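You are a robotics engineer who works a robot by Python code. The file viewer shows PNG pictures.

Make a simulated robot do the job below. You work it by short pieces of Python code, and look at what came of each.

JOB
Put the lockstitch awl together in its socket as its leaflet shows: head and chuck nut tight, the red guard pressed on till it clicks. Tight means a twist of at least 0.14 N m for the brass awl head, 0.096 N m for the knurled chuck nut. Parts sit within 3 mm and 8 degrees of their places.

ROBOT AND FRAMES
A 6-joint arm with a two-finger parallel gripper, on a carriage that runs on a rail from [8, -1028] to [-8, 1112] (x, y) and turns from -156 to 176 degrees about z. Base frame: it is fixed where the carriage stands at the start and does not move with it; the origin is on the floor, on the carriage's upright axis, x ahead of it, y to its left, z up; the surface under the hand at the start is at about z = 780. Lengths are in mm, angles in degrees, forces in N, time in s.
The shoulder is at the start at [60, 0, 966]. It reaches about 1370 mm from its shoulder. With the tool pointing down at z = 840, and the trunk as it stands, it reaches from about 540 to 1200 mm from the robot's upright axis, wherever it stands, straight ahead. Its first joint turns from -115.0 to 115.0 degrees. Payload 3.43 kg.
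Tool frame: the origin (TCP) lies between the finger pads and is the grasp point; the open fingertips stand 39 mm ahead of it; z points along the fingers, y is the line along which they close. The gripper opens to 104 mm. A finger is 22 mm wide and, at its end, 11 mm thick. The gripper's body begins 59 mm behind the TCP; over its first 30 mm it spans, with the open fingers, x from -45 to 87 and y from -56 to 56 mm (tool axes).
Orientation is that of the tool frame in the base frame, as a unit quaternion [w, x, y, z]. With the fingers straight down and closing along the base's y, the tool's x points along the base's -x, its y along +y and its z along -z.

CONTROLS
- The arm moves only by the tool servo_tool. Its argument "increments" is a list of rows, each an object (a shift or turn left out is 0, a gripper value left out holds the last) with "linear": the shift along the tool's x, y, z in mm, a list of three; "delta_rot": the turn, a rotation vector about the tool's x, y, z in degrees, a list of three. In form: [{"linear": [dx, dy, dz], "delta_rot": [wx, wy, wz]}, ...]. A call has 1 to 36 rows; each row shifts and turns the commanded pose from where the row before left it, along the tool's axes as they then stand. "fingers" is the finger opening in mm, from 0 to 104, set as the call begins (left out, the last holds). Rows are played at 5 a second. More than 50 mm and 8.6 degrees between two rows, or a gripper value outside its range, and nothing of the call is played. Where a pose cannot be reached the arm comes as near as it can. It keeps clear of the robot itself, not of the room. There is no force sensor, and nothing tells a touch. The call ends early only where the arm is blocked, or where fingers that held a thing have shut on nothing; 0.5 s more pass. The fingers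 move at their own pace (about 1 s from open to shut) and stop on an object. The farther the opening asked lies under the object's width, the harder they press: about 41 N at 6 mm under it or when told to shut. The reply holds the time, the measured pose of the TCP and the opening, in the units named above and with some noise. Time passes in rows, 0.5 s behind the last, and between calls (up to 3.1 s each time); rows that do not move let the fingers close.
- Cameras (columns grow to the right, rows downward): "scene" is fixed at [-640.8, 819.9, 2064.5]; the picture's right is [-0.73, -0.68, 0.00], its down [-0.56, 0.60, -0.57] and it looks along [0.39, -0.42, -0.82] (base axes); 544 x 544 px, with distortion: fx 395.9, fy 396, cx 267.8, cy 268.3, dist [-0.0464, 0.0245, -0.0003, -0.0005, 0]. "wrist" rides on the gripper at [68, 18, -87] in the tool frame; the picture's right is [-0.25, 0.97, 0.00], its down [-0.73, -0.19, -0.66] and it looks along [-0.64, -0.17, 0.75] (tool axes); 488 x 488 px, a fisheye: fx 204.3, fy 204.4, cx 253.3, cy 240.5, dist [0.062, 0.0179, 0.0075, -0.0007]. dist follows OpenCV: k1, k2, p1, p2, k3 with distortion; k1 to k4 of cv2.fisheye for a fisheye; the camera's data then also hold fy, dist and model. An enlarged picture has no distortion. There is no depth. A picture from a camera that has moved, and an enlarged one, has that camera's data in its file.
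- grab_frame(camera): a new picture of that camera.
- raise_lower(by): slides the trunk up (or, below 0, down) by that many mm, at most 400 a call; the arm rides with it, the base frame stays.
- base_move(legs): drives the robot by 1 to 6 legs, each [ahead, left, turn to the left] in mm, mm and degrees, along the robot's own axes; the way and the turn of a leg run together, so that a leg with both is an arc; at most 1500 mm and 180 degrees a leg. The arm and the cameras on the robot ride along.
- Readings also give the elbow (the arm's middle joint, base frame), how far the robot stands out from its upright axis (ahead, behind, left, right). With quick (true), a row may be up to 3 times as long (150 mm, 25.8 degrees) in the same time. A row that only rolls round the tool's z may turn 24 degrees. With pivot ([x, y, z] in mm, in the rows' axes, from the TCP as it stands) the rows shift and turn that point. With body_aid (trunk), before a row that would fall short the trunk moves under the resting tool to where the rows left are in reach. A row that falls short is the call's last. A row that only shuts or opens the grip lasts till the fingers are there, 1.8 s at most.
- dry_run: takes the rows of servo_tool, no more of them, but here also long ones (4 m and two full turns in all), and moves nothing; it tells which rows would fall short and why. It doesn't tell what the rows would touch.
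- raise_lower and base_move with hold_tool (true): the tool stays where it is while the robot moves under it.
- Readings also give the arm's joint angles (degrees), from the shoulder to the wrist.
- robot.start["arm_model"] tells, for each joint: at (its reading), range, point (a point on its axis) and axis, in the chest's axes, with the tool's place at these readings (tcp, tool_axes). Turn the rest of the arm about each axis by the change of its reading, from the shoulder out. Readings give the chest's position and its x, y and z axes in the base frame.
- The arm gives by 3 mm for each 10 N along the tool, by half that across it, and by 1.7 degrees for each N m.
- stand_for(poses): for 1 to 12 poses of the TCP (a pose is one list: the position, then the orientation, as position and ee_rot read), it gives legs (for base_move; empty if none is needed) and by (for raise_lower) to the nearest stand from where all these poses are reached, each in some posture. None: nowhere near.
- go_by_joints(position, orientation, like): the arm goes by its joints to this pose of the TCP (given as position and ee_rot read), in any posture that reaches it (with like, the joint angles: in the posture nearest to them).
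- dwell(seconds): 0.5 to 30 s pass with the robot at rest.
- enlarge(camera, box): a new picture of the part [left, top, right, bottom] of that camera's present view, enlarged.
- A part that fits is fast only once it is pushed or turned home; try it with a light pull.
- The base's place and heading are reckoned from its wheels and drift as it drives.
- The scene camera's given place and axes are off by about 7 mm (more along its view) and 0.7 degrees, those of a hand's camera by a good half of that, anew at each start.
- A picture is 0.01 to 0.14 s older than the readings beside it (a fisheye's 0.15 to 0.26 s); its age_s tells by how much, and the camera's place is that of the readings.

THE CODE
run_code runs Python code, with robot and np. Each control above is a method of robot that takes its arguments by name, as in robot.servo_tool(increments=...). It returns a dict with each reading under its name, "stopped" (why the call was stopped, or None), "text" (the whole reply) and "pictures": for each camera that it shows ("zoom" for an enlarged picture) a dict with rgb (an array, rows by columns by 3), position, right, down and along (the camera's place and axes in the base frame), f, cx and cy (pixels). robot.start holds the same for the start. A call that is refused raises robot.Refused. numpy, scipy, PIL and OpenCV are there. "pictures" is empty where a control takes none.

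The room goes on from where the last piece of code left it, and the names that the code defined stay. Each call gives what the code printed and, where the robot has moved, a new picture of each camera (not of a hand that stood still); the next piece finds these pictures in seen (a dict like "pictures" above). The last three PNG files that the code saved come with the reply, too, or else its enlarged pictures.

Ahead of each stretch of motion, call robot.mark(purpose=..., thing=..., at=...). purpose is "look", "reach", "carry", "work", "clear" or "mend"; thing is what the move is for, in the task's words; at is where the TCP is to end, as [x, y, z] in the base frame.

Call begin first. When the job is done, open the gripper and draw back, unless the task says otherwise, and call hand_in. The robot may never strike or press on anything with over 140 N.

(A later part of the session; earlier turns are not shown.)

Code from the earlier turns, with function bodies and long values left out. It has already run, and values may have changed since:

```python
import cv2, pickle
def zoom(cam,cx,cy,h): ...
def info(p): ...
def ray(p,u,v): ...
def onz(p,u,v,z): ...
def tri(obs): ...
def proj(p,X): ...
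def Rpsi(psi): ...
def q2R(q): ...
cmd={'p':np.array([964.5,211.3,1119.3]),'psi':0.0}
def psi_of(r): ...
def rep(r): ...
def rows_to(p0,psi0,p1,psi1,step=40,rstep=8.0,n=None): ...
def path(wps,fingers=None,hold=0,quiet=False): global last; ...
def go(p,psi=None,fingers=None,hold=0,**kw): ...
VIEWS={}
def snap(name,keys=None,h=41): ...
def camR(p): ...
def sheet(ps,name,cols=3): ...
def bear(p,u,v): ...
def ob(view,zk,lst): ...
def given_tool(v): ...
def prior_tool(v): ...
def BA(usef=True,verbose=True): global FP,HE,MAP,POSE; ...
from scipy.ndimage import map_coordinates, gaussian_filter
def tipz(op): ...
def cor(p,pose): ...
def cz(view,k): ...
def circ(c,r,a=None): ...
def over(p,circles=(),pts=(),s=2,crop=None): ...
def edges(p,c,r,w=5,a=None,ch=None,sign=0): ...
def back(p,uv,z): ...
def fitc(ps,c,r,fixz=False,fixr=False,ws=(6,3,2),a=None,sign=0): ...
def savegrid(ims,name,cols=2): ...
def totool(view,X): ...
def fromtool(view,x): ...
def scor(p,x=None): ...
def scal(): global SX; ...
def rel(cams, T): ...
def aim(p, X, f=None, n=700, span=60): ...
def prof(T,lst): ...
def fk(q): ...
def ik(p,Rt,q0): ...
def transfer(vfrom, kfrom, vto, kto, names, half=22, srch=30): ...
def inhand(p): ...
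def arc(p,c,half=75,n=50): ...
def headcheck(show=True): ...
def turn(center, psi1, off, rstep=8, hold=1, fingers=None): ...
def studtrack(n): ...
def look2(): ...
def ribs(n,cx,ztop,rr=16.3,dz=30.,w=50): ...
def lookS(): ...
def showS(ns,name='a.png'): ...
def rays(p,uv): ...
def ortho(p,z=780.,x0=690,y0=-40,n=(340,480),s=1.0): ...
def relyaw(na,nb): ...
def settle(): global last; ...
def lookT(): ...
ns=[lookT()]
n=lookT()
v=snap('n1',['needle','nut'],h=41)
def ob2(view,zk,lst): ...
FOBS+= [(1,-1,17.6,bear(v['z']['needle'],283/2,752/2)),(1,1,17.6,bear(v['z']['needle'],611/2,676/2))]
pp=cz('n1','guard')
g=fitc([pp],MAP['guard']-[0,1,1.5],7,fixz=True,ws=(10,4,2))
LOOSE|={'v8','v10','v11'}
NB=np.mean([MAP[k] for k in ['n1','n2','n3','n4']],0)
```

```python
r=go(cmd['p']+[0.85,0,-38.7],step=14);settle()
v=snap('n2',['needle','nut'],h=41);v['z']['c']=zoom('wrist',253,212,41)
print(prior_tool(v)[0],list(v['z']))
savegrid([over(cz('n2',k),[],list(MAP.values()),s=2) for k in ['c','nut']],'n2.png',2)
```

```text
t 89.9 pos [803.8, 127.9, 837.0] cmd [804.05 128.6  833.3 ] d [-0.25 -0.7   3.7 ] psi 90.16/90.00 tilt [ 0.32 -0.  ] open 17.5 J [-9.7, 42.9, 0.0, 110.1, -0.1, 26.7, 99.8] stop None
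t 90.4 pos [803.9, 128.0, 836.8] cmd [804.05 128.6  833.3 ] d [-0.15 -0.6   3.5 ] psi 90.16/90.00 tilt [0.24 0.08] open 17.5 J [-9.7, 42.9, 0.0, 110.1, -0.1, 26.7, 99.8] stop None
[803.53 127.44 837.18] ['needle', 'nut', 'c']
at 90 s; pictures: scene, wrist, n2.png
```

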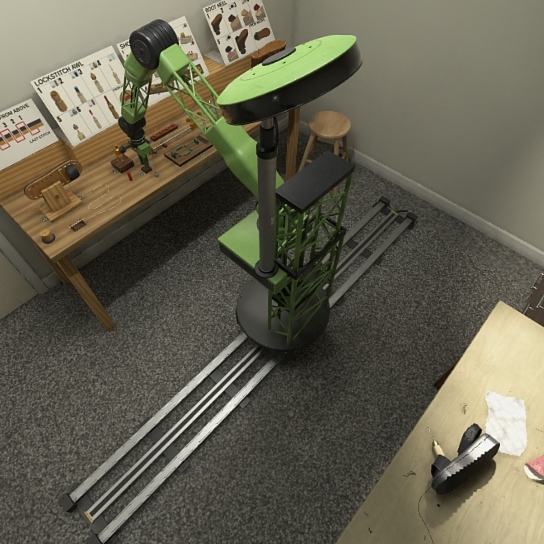

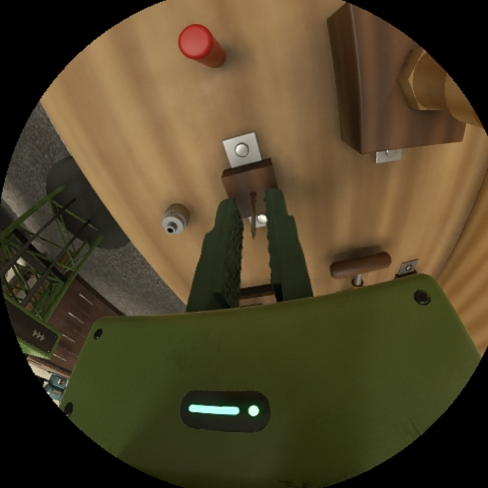

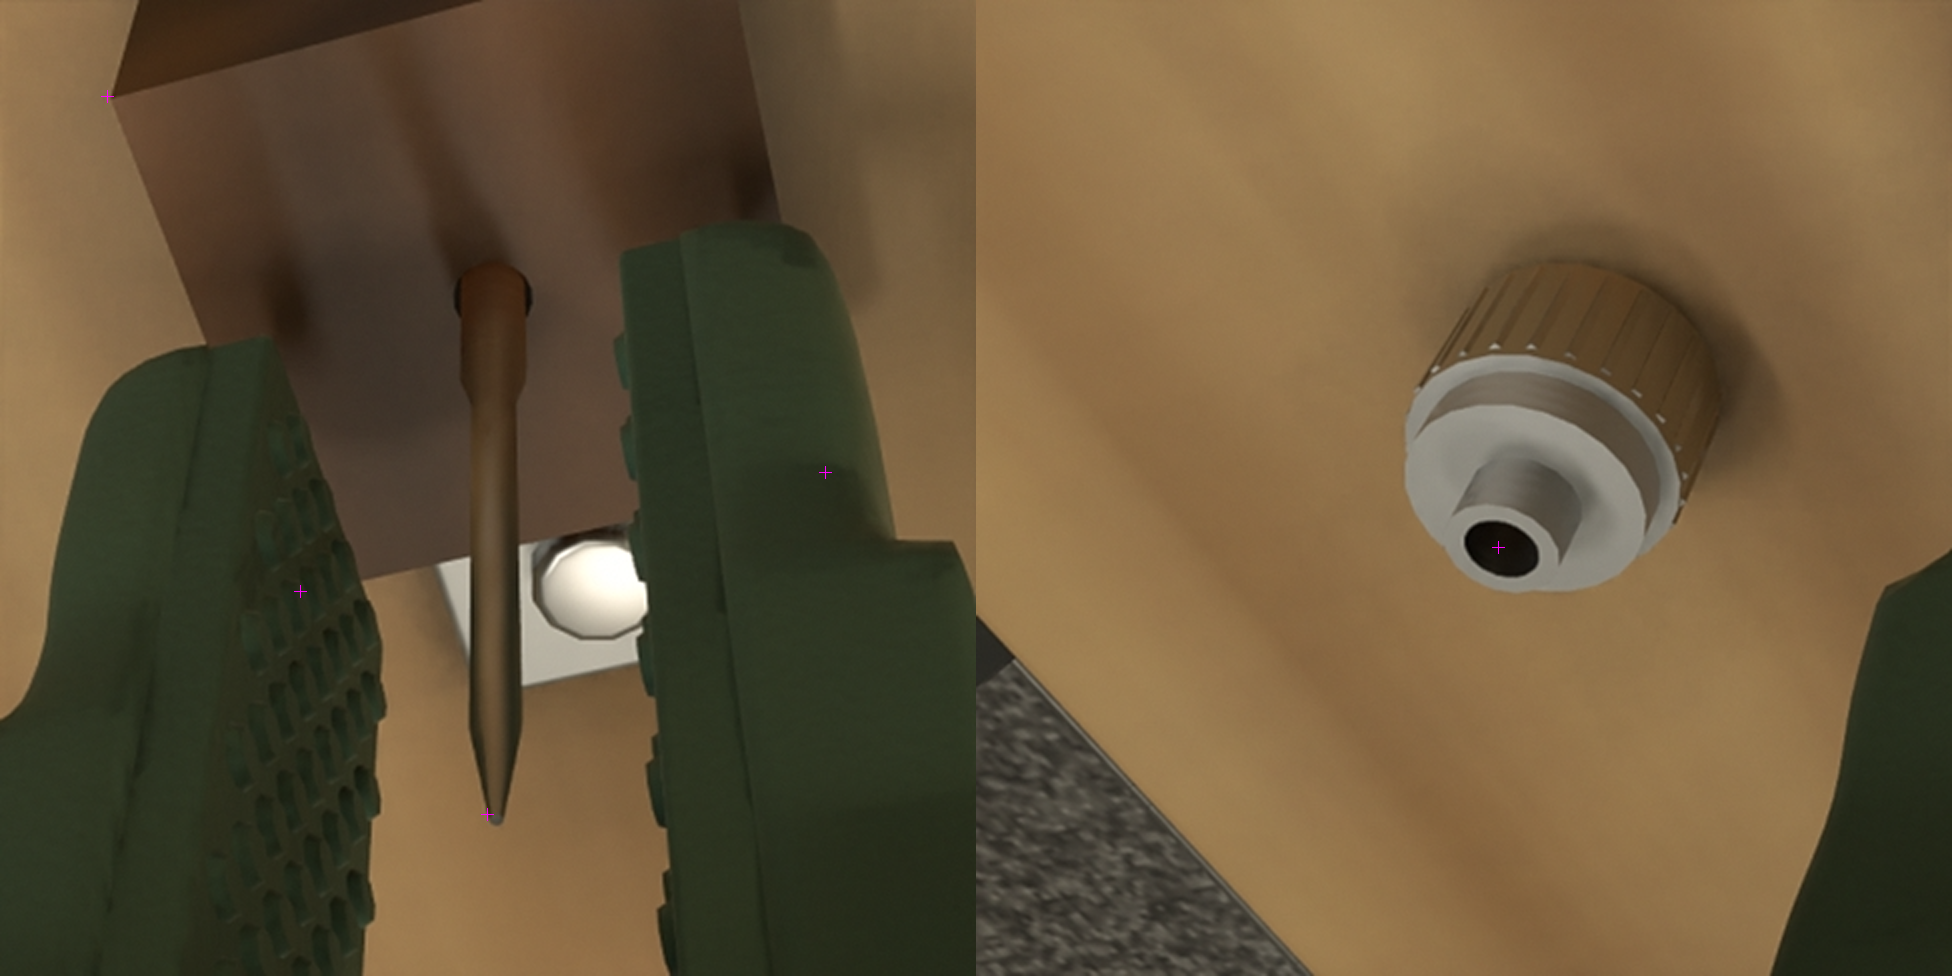

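```python
ob2('n2','c',[('n1',112,98),('ntip',496,821)]);ob2('n2','nut',[('nut',1501,548.5)])
def corner(view,zk,name,win=7):
    p=cz(view,zk);u=proj(p,MAP[name]);g=cv2.cvtColor(p['rgb'],cv2.COLOR_RGB2GRAY)
    c=cv2.cornerSubPix(g,np.array([[u]],np.float32),(win,win),(-1,-1),(3,50,.01))[0,0];print(name,u,c);return c
c=corner('n2','needle','n4');ob('n2','needle',[('n4',*c)])
BA(verbose=False);NB=np.mean([MAP[k] for k in ['n1','n2','n3','n4']],0)
e1=totool('n2',MAP['ntip']);e2=totool('n2',NB);print(POSE['n2'][0],e1,e2)
if abs(e1[1])<0.7 and abs(e2[1])<0.7:
    r=go(cmd['p'],fingers=0);settle()
    v=snap('n3',['needle','nut'],h=41);v['z']['c']=zoom('wrist',253,212,41);v['sc']=zoom('scene',145,165,6)
    savegrid([over(cz('n3','c'),[],list(MAP.values()),s=2),aim(scor(v['sc']),NB+[0,0,15],span=70,n=976)['rgb']],'n3.png',2)
```

```text
n4 [362.32  54.91] [365.97  55.45]
cost 46.1303934303259 he [-0.52 -0.26 -1.77  0.03  0.01  0.03 10.39  0.88 39.09  0.36] sd [0.26 0.21 0.78 0.06 0.06 0.09 0.09 0.1  0.69 0.01]
[803.25 127.52 836.88] [ 0.7   0.34 -8.56] [ 0.84  0.24 40.42]
t 91.1 pos [803.9, 128.0, 836.8] cmd [804.05 128.6  833.3 ] d [-0.15 -0.6   3.5 ] psi 90.16/90.00 tilt [0.24 0.08] open 2.3 J [-9.7, 42.9, 0.0, 110.1, -0.1, 26.7, 99.8] stop None
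t 91.6 pos [803.9, 128.0, 836.8] cmd [804.05 128.6  833.3 ] d [-0.15 -0.6   3.5 ] psi 90.16/90.00 tilt [0.24 0.08] open 2.3 J [-9.7, 42.9, 0.0, 110.1, -0.1, 26.7, 99.8] stop None
at 92 s; pictures: scene, wrist, n3.png
```

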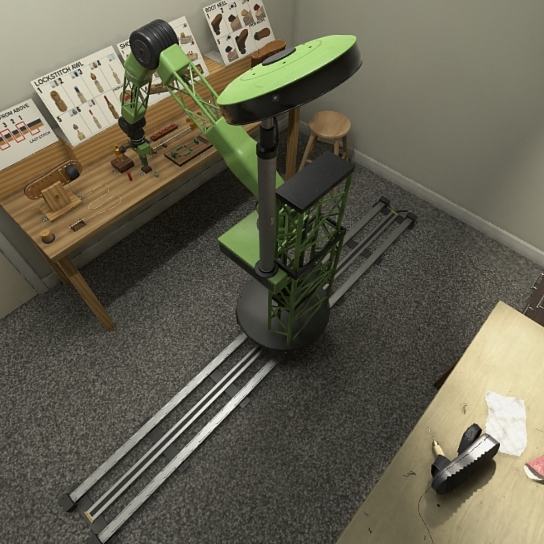

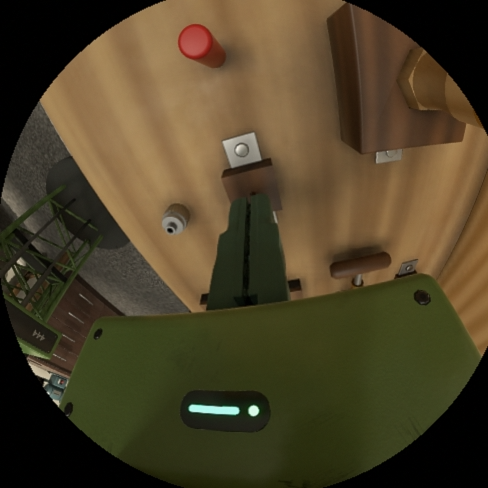

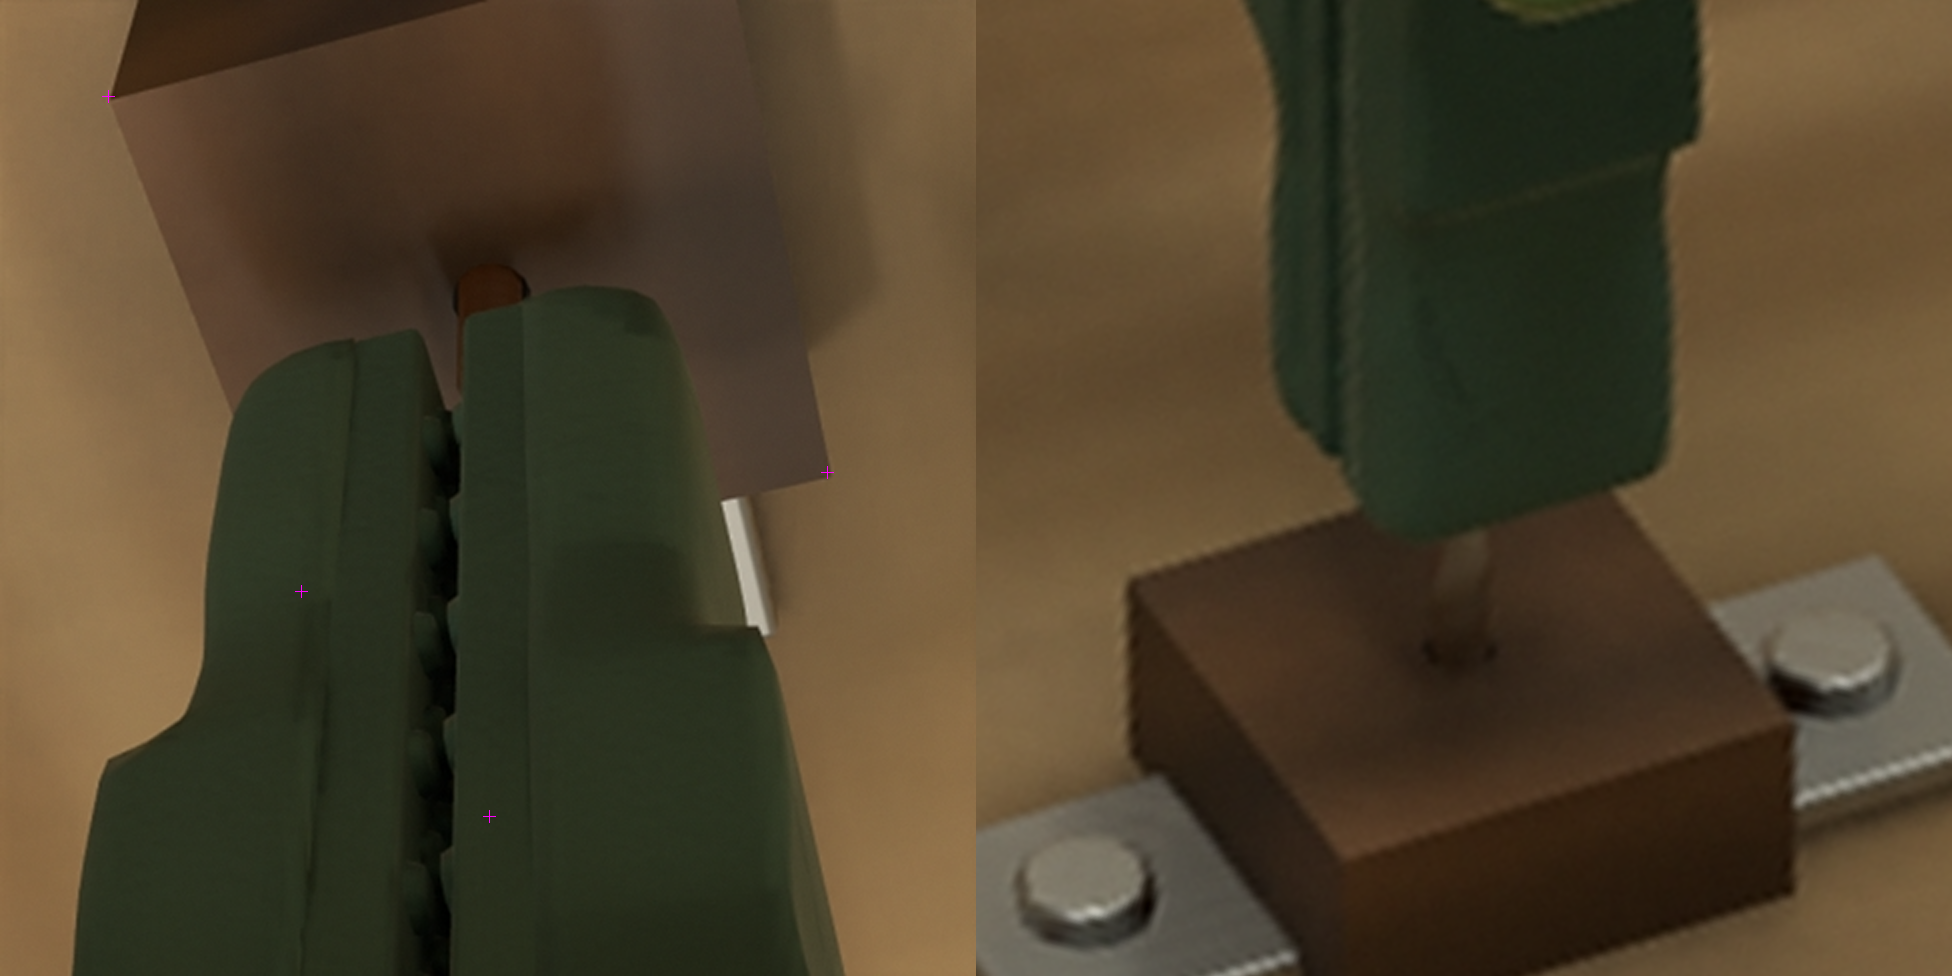

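```python
robot.mark(purpose='carry',thing='needle',at=[913,188,945])
c0=cmd['p'].copy()
r=path([(c0+[0,0,21],90,{'step':7}),(c0+[0,0,50],90,{'step':30}),([835,146,945],90,{'step':36}),([885,173,978],90,{'step':34}),([913.7,188.7,978],90,{'step':17}),([913.7,188.7,963],90,{'step':8})]);settle()
ST=np.array([913.1,188.8,906.0])
def needlelook(n):
    v=snap(n,['sA','needle','nut','guard'],h=36);v['z']['c']=zoom('wrist',253,185,25);v['sc']=zoom('scene',116,146,6)
    p=cz(n,'c');q=scor(v['sc'])
    savegrid([over(p,[(ST,5.74)],s=2),over(aim(q,ST+[0,0,5],span=40,n=976),[(ST,5.74)],s=1)],n+'.png',2);return p,q
p,q=needlelook('n4')
savegrid([over(cz('n4',k),[],list(MAP.values()),s=1) for k in ['sA','needle','nut','guard']],'n4b.png',4)
```

```text
t 94.6 pos [913.8, 186.9, 966.0] cmd [913.7 188.7 963. ] d [ 0.1 -1.8  3. ] psi 90.00/90.00 tilt [ 0.08 -0.08] open 2.3 J [-12.4, 42.0, 0.0, 89.1, -0.1, 48.8, 102.5] stop None
t 95.1 pos [913.7, 187.0, 966.0] cmd [913.7 188.7 963. ] d [ 0.  -1.7  3. ] psi 90.00/90.00 tilt [ 0.08 -0.08] open 2.3 J [-12.4, 42.0, 0.0, 89.1, -0.1, 48.8, 102.5] stop None
at 95 s; pictures: scene, wrist, n4.png, n4b.png
```

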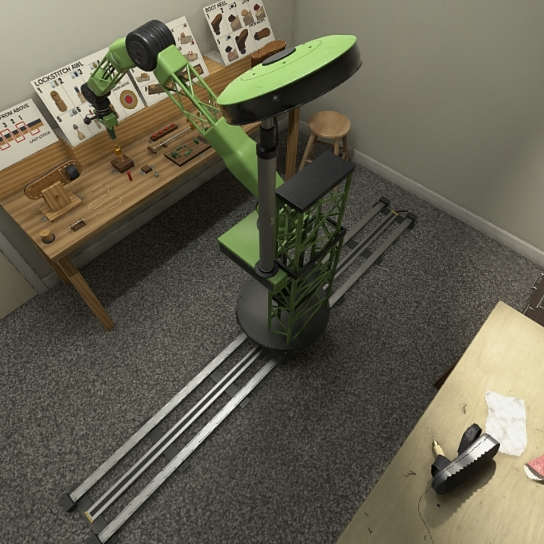

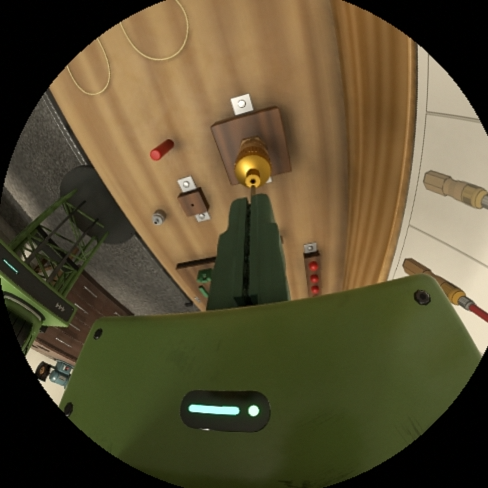

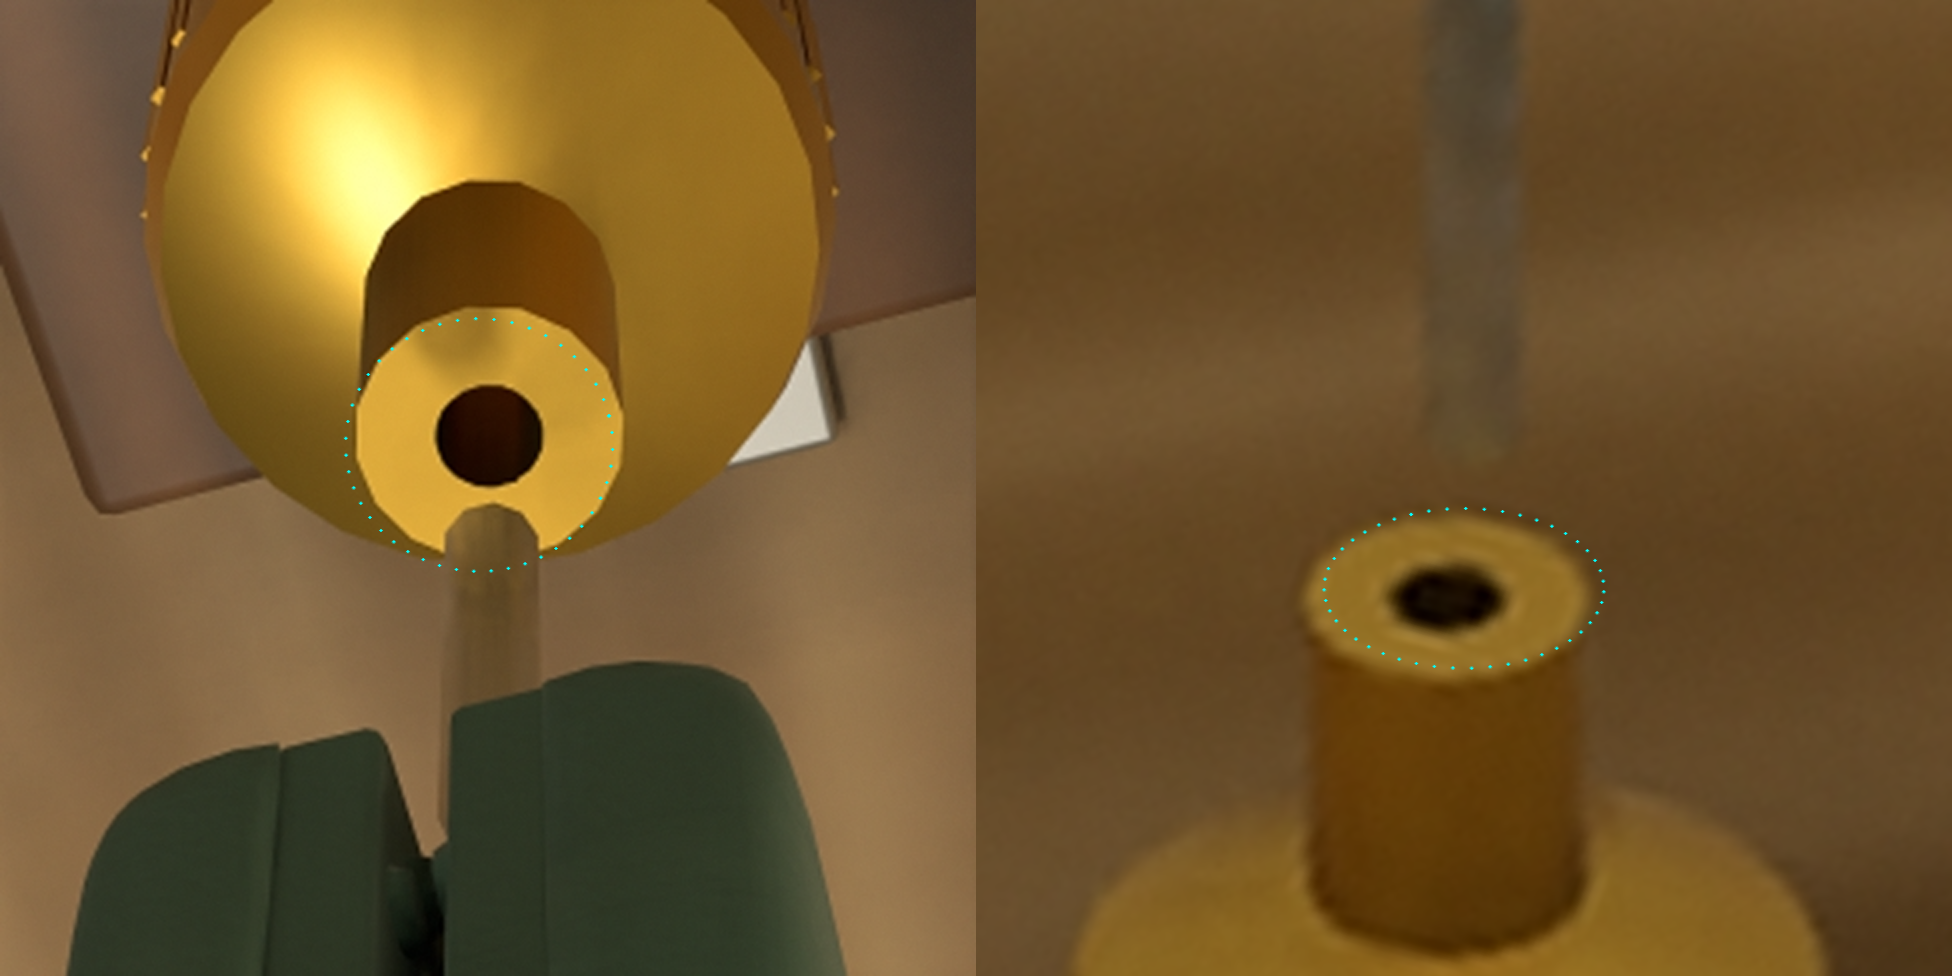

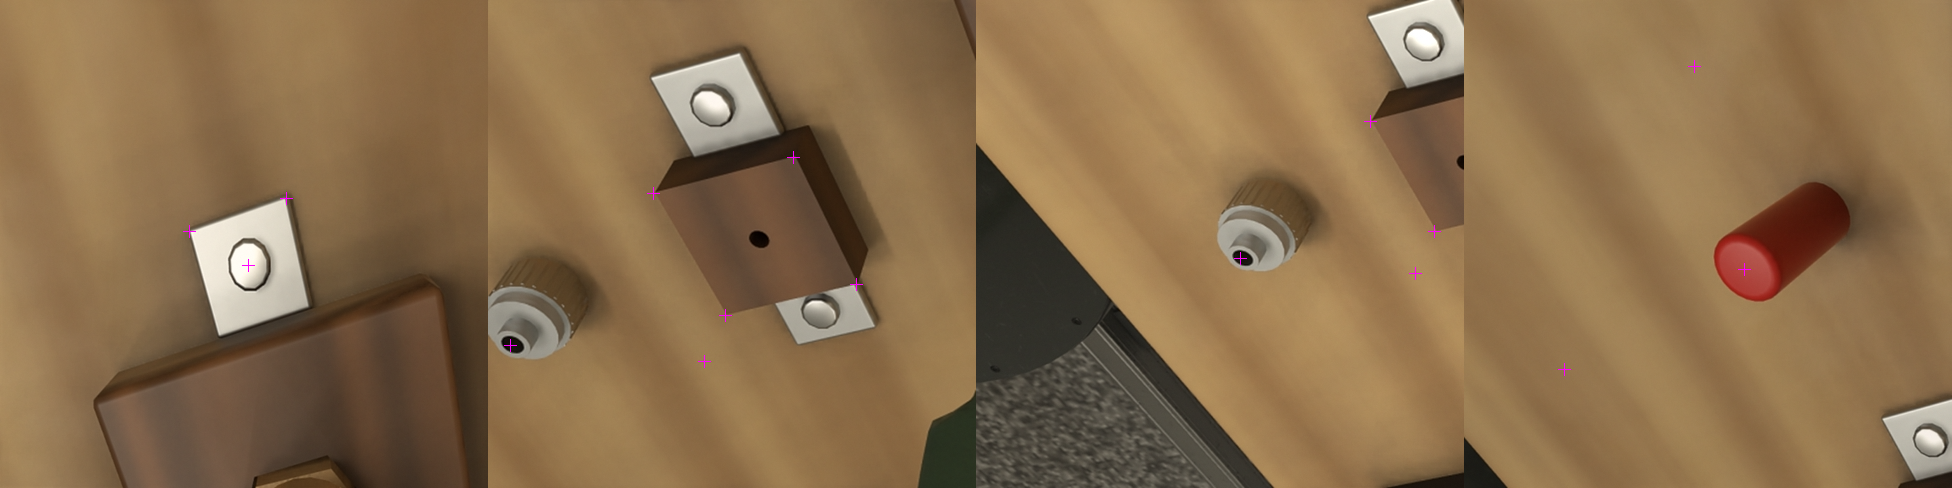

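```python
def lateral(pp,T,z0,z1,rad,span=24,n=960,search=3.5):
    # sideways offset of a vertical rod (radius rad, between z0 and z1 over T) from the vertical through T
    o=pp['position'];d=(T-o)[:2];d/=np.linalg.norm(d);rt=np.array([d[1],-d[0],0])
    s=np.arange(-rad-search,rad+search,.02);zs=np.linspace(z0,z1,30)
    X=T+s[None,:,None]*rt+zs[:,None,None]*np.array([0,0,1.]);u=proj(pp,X)
    V=np.stack([map_coordinates(pp['rgb'][...,k].astype(float),[u[...,1],u[...,0]],order=3) for k in range(3)],-1).mean(0)
    g=np.linalg.norm(np.gradient(gaussian_filter(V,(5,0)),axis=0),axis=1)
    best=(-1,0,0)
    for w in range(int(2*rad*.9/.02),int(2*rad*1.1/.02)):
        sc=g[:-w]*g[w:];i=sc.argmax()
        if sc[i]>best[0]: best=(sc[i],(s[i]+s[i+w])/2,w*.01)
    return rt[:2],best[1],best[2]
def needleoff(p,q,gap):
    A=[];bb=[];Ts=[]
    for pp,ws,z0,z1 in [(p,(15,6,3),1.5,7),(q,(5,3,2),3,14)]:
        T=fitc([pp],ST,5.74,fixz=True,fixr=True,ws=ws,a=arc(pp,ST,135,90))[0][:3];Ts.append(T)
        rt,o,rr=lateral(pp,T,gap+z0,gap+z1,2.0);print(T,rt,'off %.2f r %.2f'%(o,rr));A.append(rt);bb.append(o)
    d=np.linalg.solve(A,bb);print('needle - hole',d);return d,Ts
d,Ts=needleoff(p,q,8)
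bw=onz(p,492/2,503/2,914);print(bw)
# height of the shank's end from the near rim in the wrist picture
o,dd=ray(p,492/2-.25,503/2-.25);C=Ts[0][:2]+d;k=(np.linalg.norm(C-o[:2])-1.8)/np.linalg.norm(dd[:2]);print('end z',o[2]+k*dd[2],'tool',totool('n4',np.r_[C,o[2]+k*dd[2]]))
print('stud z by size',fitc([p],Ts[0],5.74,fixr=True,ws=(4,2),a=arc(p,ST,135,90)))
print(tri([(p,*proj(p,Ts[0])),(q,*proj(q,Ts[1]))]))
```

```text
[913.66 189.17 906.  ] [-0.97  0.26] off -0.10 r 1.90
[912.52 189.68 906.  ] [-0.38 -0.93] off 0.92 r 2.02
needle - hole [-0.14 -0.94]
[913.99 189.87 914.  ]
end z 914.1587537105092 tool [ 1.31  0.15 51.25]
stud z by size (array([913.64, 189.11, 905.85,   5.74]), 0.022054632216754744)
(array([913.58, 188.98, 905.15]), [0.16, 0.16])
at 95 s; pictures: none, as the robot has not moved
```

```python
ST=np.array([913.4,189.1,905.7])
r=path([(cmd['p']+[0.15,0.95,-3.5],90),(cmd['p']+[0.15,0.95,-6.5],90)]);settle()
p,q=needlelook('n5');d,Ts=needleoff(p,q,2)
```

```text
t 96.0 pos [912.7, 188.4, 958.8] cmd [913.85 189.65 956.5 ] d [-1.15 -1.25  2.3 ] psi 90.00/90.00 tilt [ 0.08 -0.08] open 2.3 J [-12.5, 42.4, 0.0, 89.3, -0.1, 48.3, 102.6] stop None
t 96.5 pos [912.6, 188.4, 959.1] cmd [913.85 189.65 956.5 ] d [-1.25 -1.25  2.6 ] psi 90.00/90.00 tilt [ 0.08 -0.08] open 2.3 J [-12.5, 42.3, 0.0, 89.3, -0.1, 48.3, 102.6] stop None
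[913.91 188.72 905.7 ] [-0.97  0.25] off 0.39 r 1.95
[912.93 189.5  905.7 ] [-0.38 -0.93] off -0.69 r 2.09
needle - hole [-0.19  0.82]
at 96 s; pictures: scene, wrist, n5.png
```

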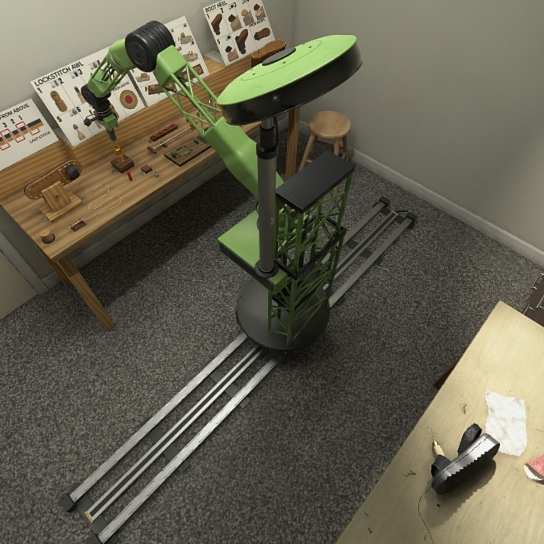

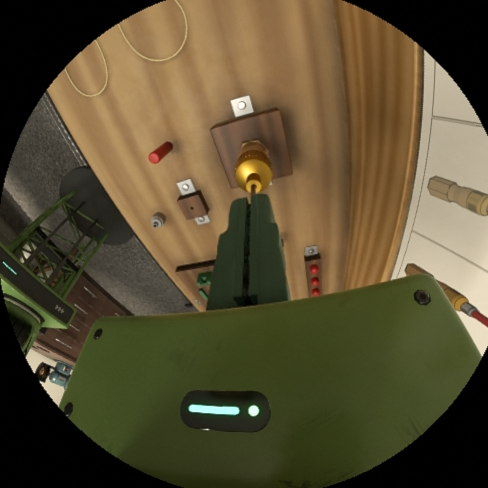

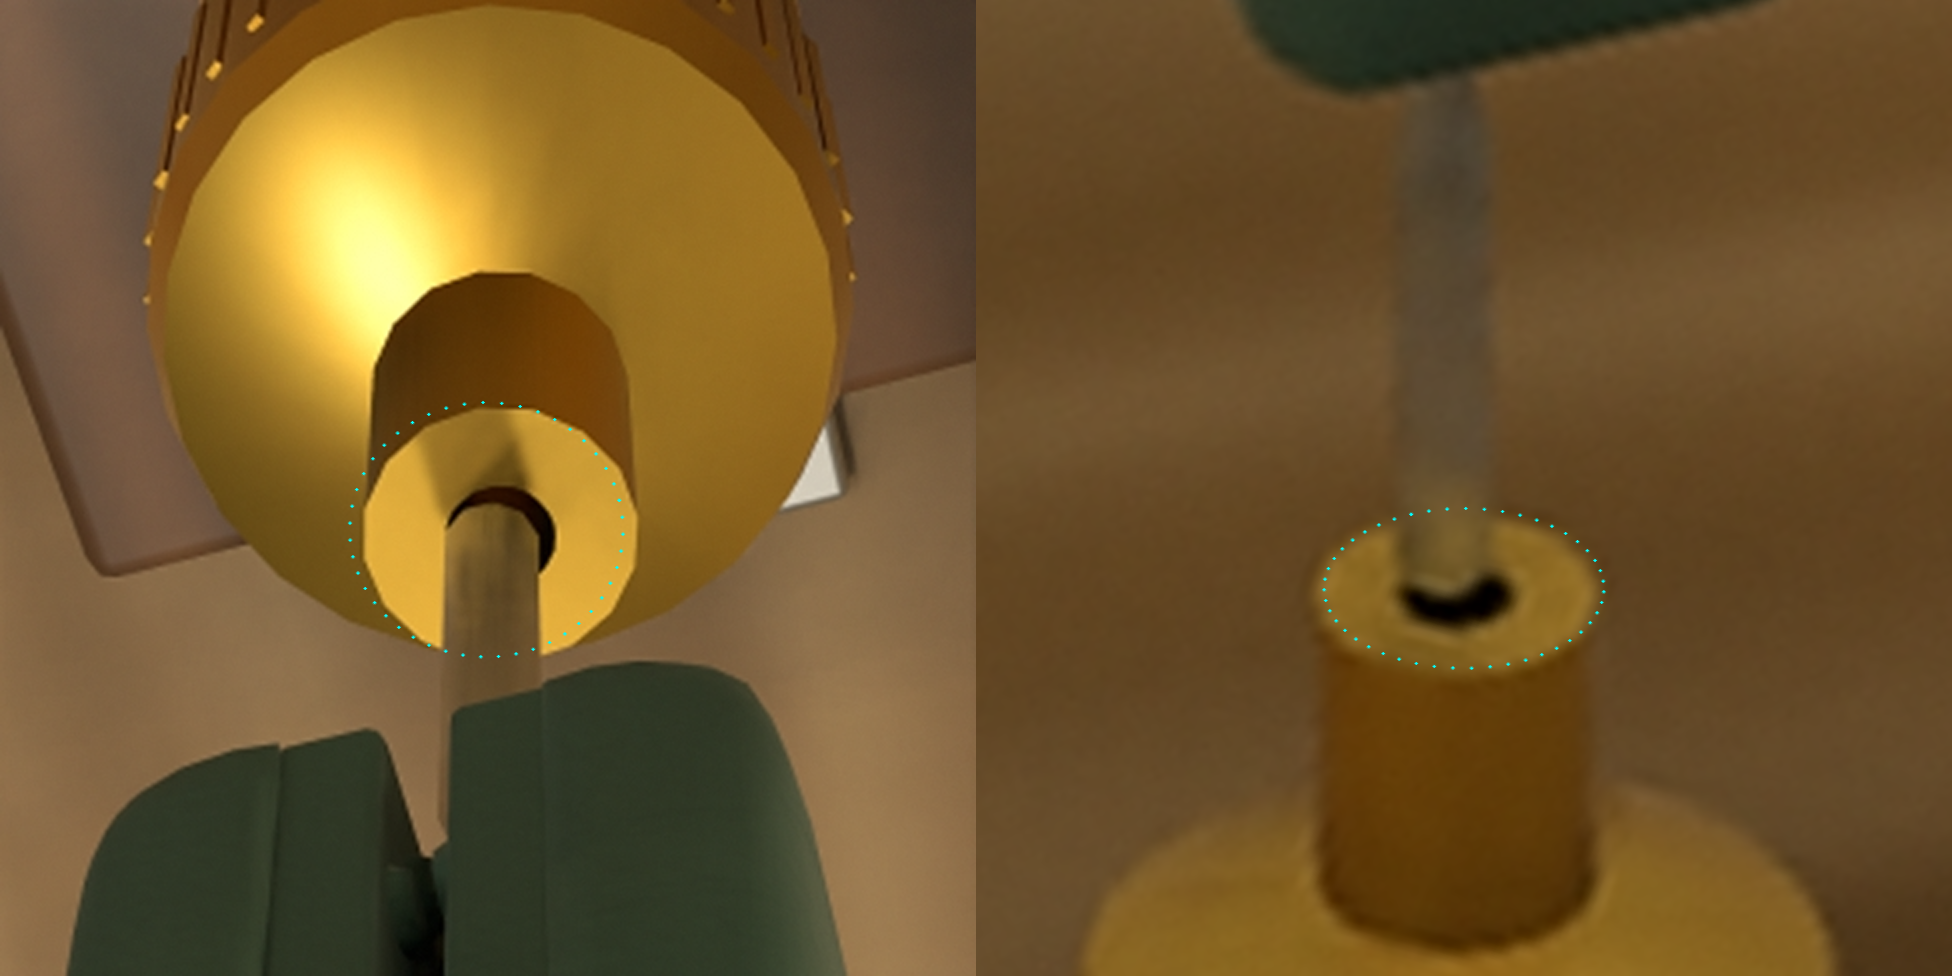

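```python
settle();p,q=needlelook('n6');d,Ts=needleoff(p,q,2)
ims=[aim(scor(VIEWS[n]['sc']),[913,189,865],span=110,n=700)['rgb'] for n in ['n4','n5','n6']]
for a,b in [(0,1),(1,2)]:
    for nm,sl in [('stud',np.s_[110:200,290:410]),('head',np.s_[200:420,220:480]),('sock',np.s_[520:700,100:620])]:
        g1,g2=[cv2.cvtColor(ims[i][sl],cv2.COLOR_RGB2GRAY).astype(np.float32) for i in(a,b)]
        cc,W=cv2.findTransformECC(g1,g2,np.eye(2,3,dtype=np.float32),cv2.MOTION_TRANSLATION);print(a,b,nm,W[:,2]*110/700)
savegrid(ims,'n6b.png',3)
```

```text
t 97.0 pos [912.6, 188.4, 959.1] cmd [913.85 189.65 956.5 ] d [-1.25 -1.25  2.6 ] psi 90.00/90.00 tilt [ 0.08 -0.08] open 2.3 J [-12.5, 42.3, 0.0, 89.3, -0.1, 48.3, 102.6] stop None
[913.92 188.73 905.7 ] [-0.97  0.25] off 0.39 r 1.95
[912.95 189.5  905.7 ] [-0.38 -0.93] off -0.70 r 2.04
needle - hole [-0.19  0.83]
0 1 stud [0.02 0.1 ]
0 1 head [0. 0.]
0 1 sock [-0.  0.]
1 2 stud [ 0. -0.]
1 2 head [0. 0.]
1 2 sock [0. 0.]
at 97 s; pictures: scene, wrist, n6.png
```

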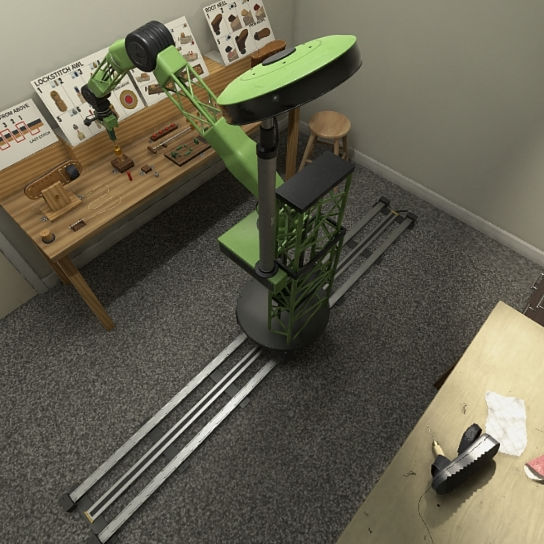

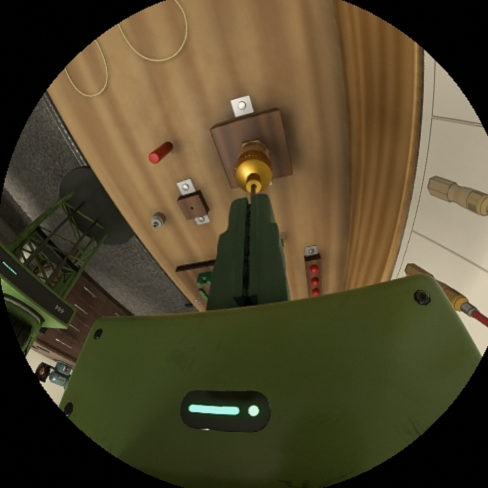

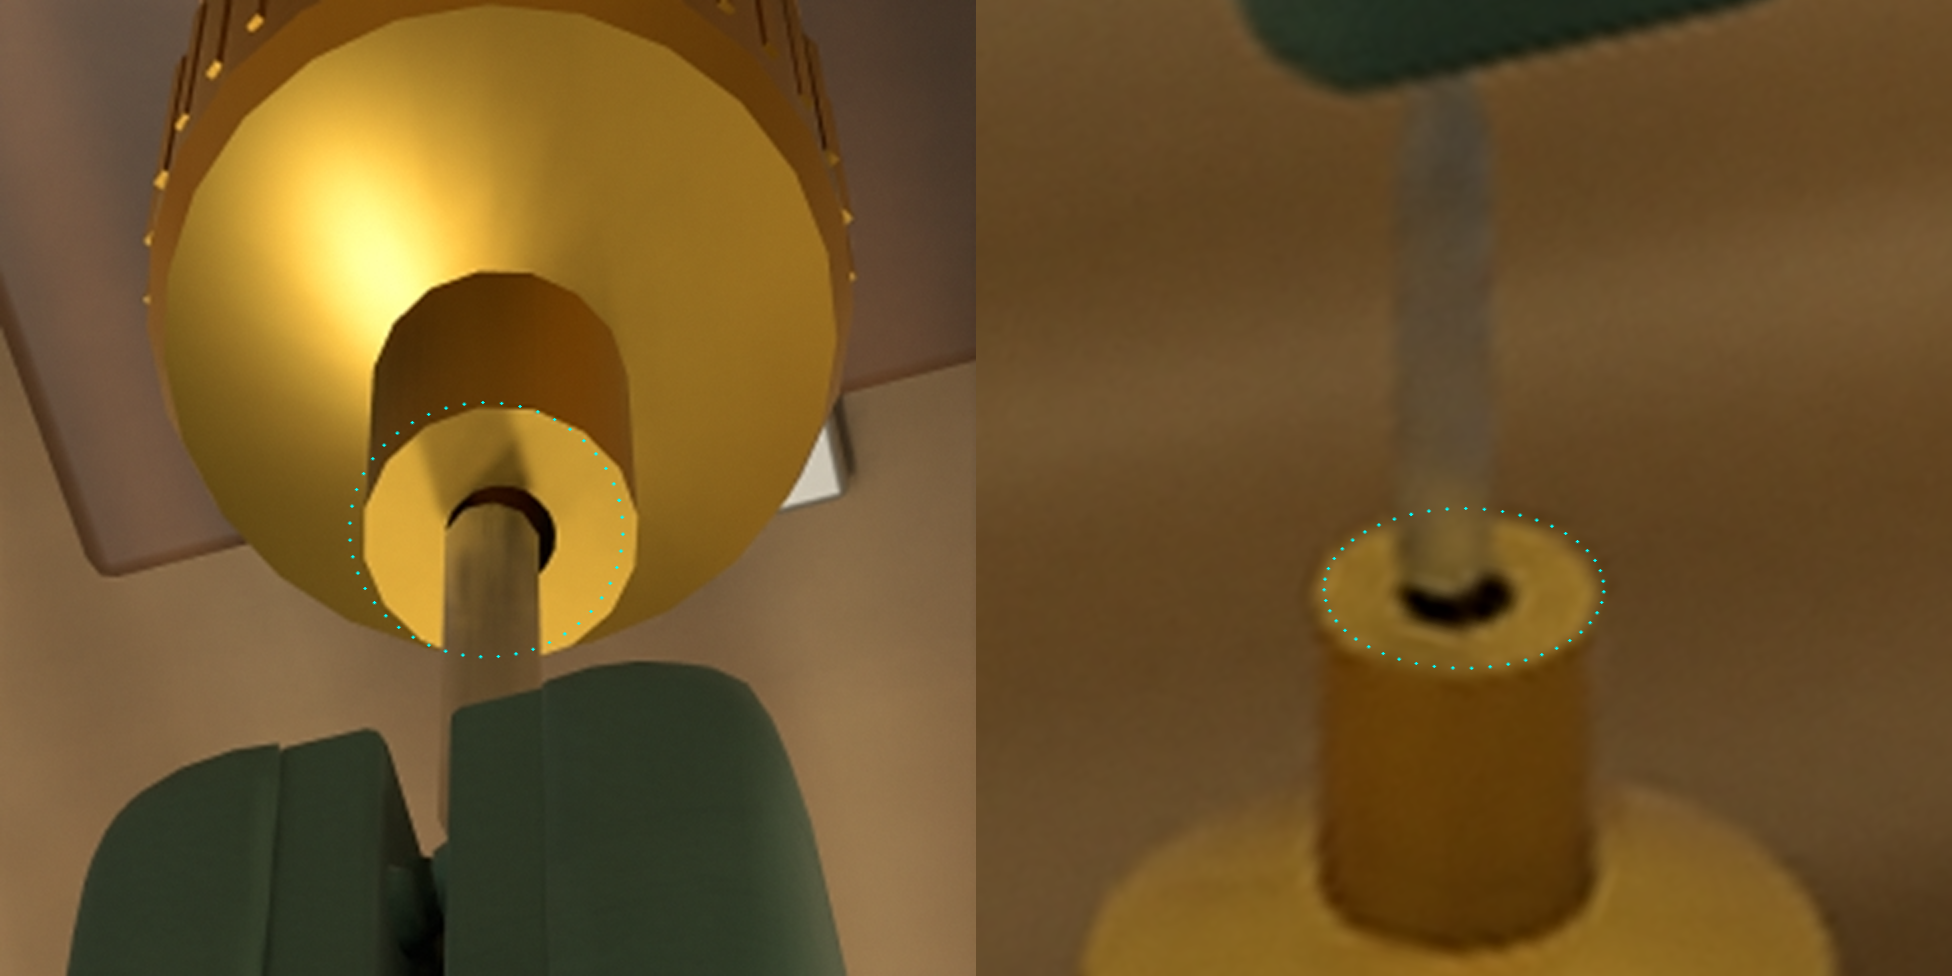

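```python
r=go(cmd['p']+[0.2,-0.7,0]);settle()
p,q=needlelook('n7');d,Ts=needleoff(p,q,2)
```

```text
t 97.2 pos [912.6, 188.4, 959.1] cmd [914.05 188.95 956.5 ] d [-1.45 -0.55  2.6 ] psi 90.00/90.00 tilt [ 0.08 -0.08] open 2.3 J [-12.5, 42.3, 0.0, 89.3, -0.1, 48.3, 102.6] stop None
t 97.7 pos [912.6, 188.4, 959.1] cmd [914.05 188.95 956.5 ] d [-1.45 -0.55  2.6 ] psi 90.00/90.00 tilt [ 0.08 -0.08] open 2.3 J [-12.5, 42.3, 0.0, 89.3, -0.1, 48.3, 102.6] stop None
[913.92 188.7  905.7 ] [-0.97  0.25] off 0.38 r 1.96
[912.92 189.51 905.7 ] [-0.38 -0.93] off -0.63 r 2.11
needle - hole [-0.2   0.76]
at 98 s; pictures: scene, wrist, n7.png
```

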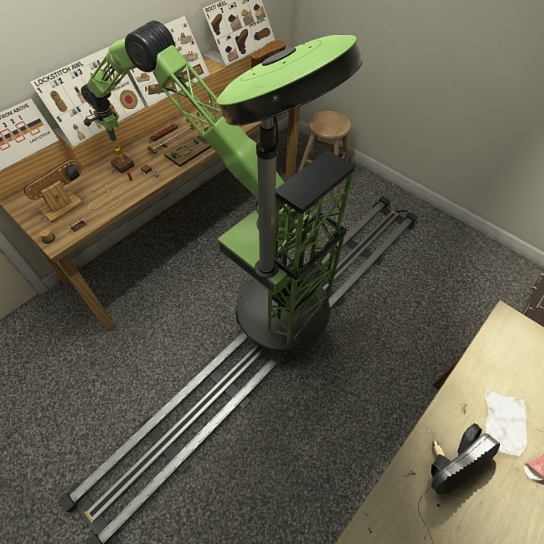

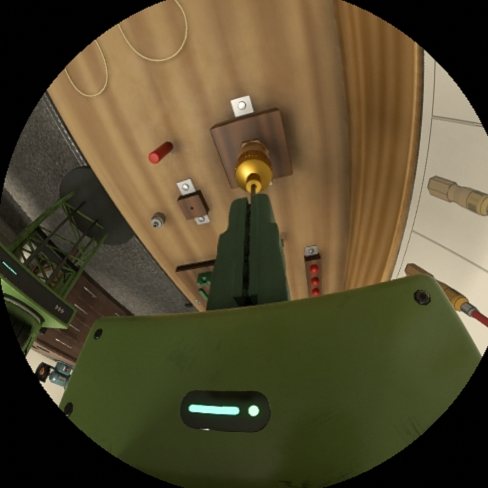

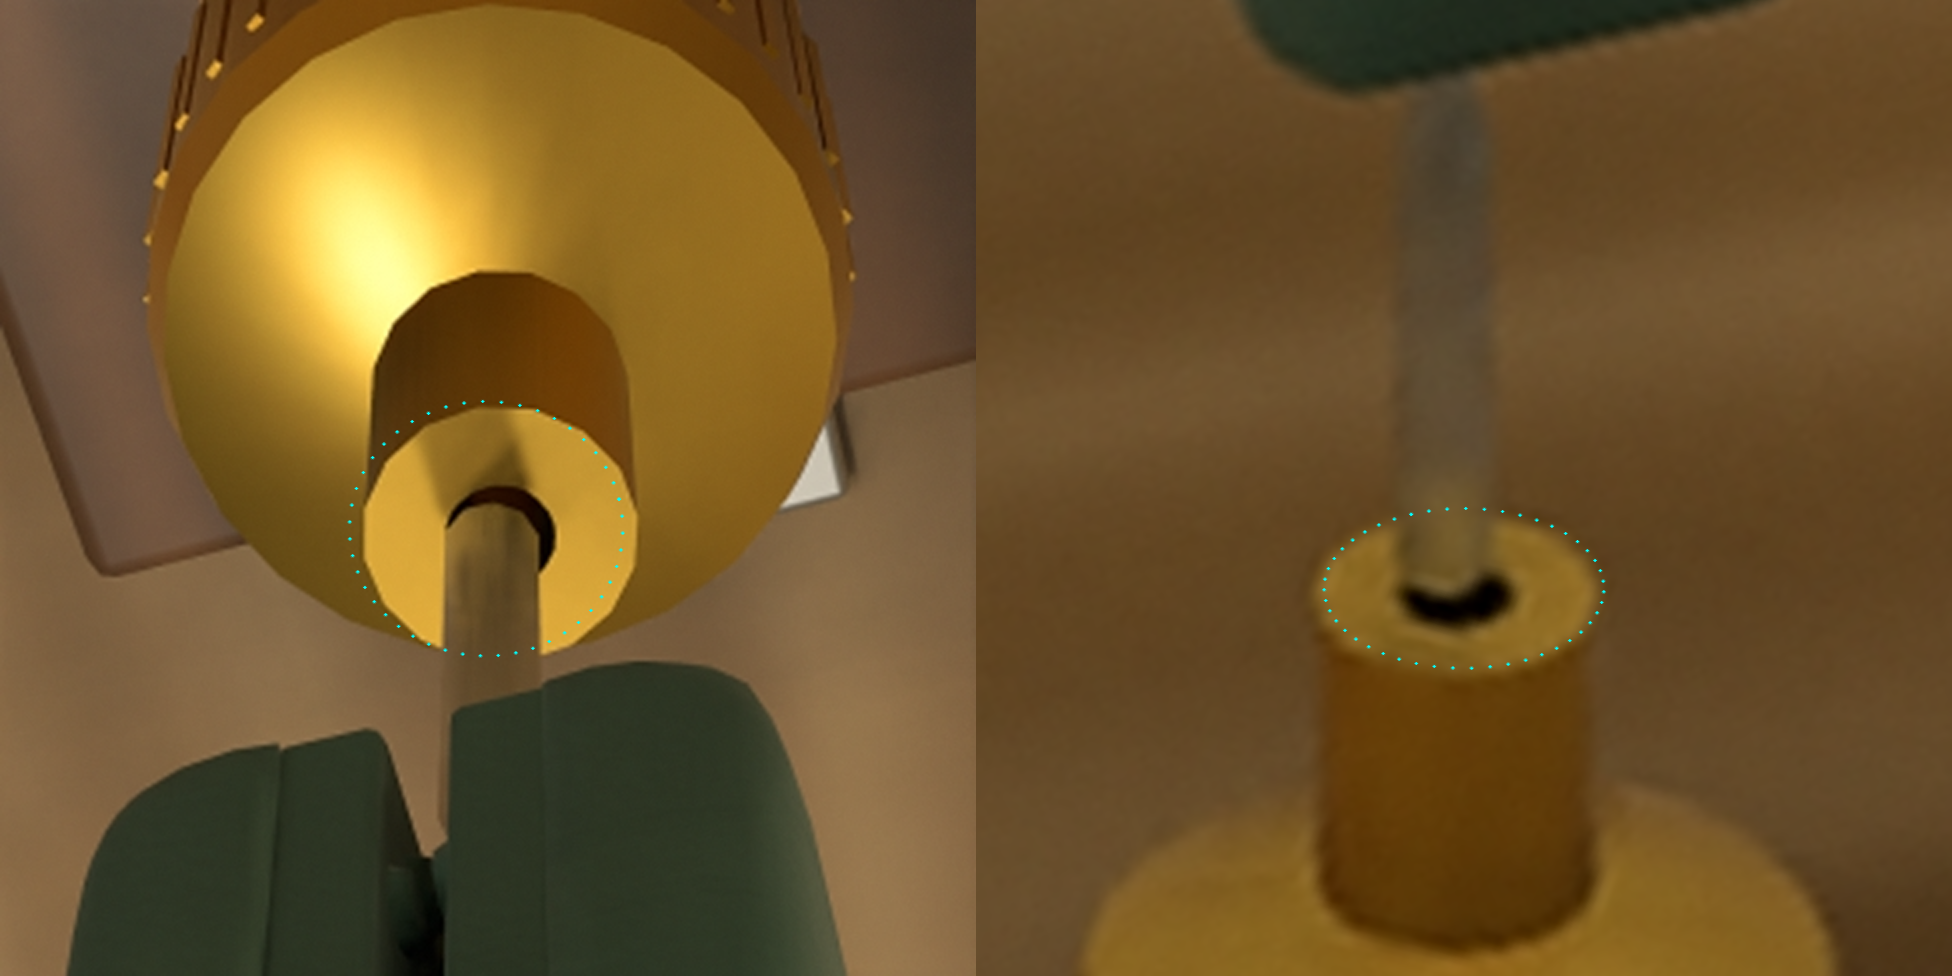

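```python
r=go(cmd['p']+[0,0,-1.3]);settle()
p,q=needlelook('n8');d,Ts=needleoff(p,q,1)
```

```text
t 98.2 pos [913.3, 188.7, 956.5] cmd [914.05 188.95 955.2 ] d [-0.75 -0.25  1.3 ] psi 90.00/90.00 tilt [ 0.08 -0.08] open 2.3 J [-12.5, 42.5, 0.0, 89.2, -0.1, 48.3, 102.7] stop None
t 98.7 pos [913.2, 188.7, 956.6] cmd [914.05 188.95 955.2 ] d [-0.85 -0.25  1.4 ] psi 90.00/90.00 tilt [ 0.08 -0.08] open 2.3 J [-12.5, 42.5, 0.0, 89.2, -0.1, 48.2, 102.6] stop None
[913.6  188.56 905.7 ] [-0.97  0.26] off -0.13 r 1.97
[912.98 189.48 905.7 ] [-0.38 -0.93] off -1.58 r 2.02
needle - hole [0.53 1.49]
at 99 s; pictures: scene, wrist, n8.png
```

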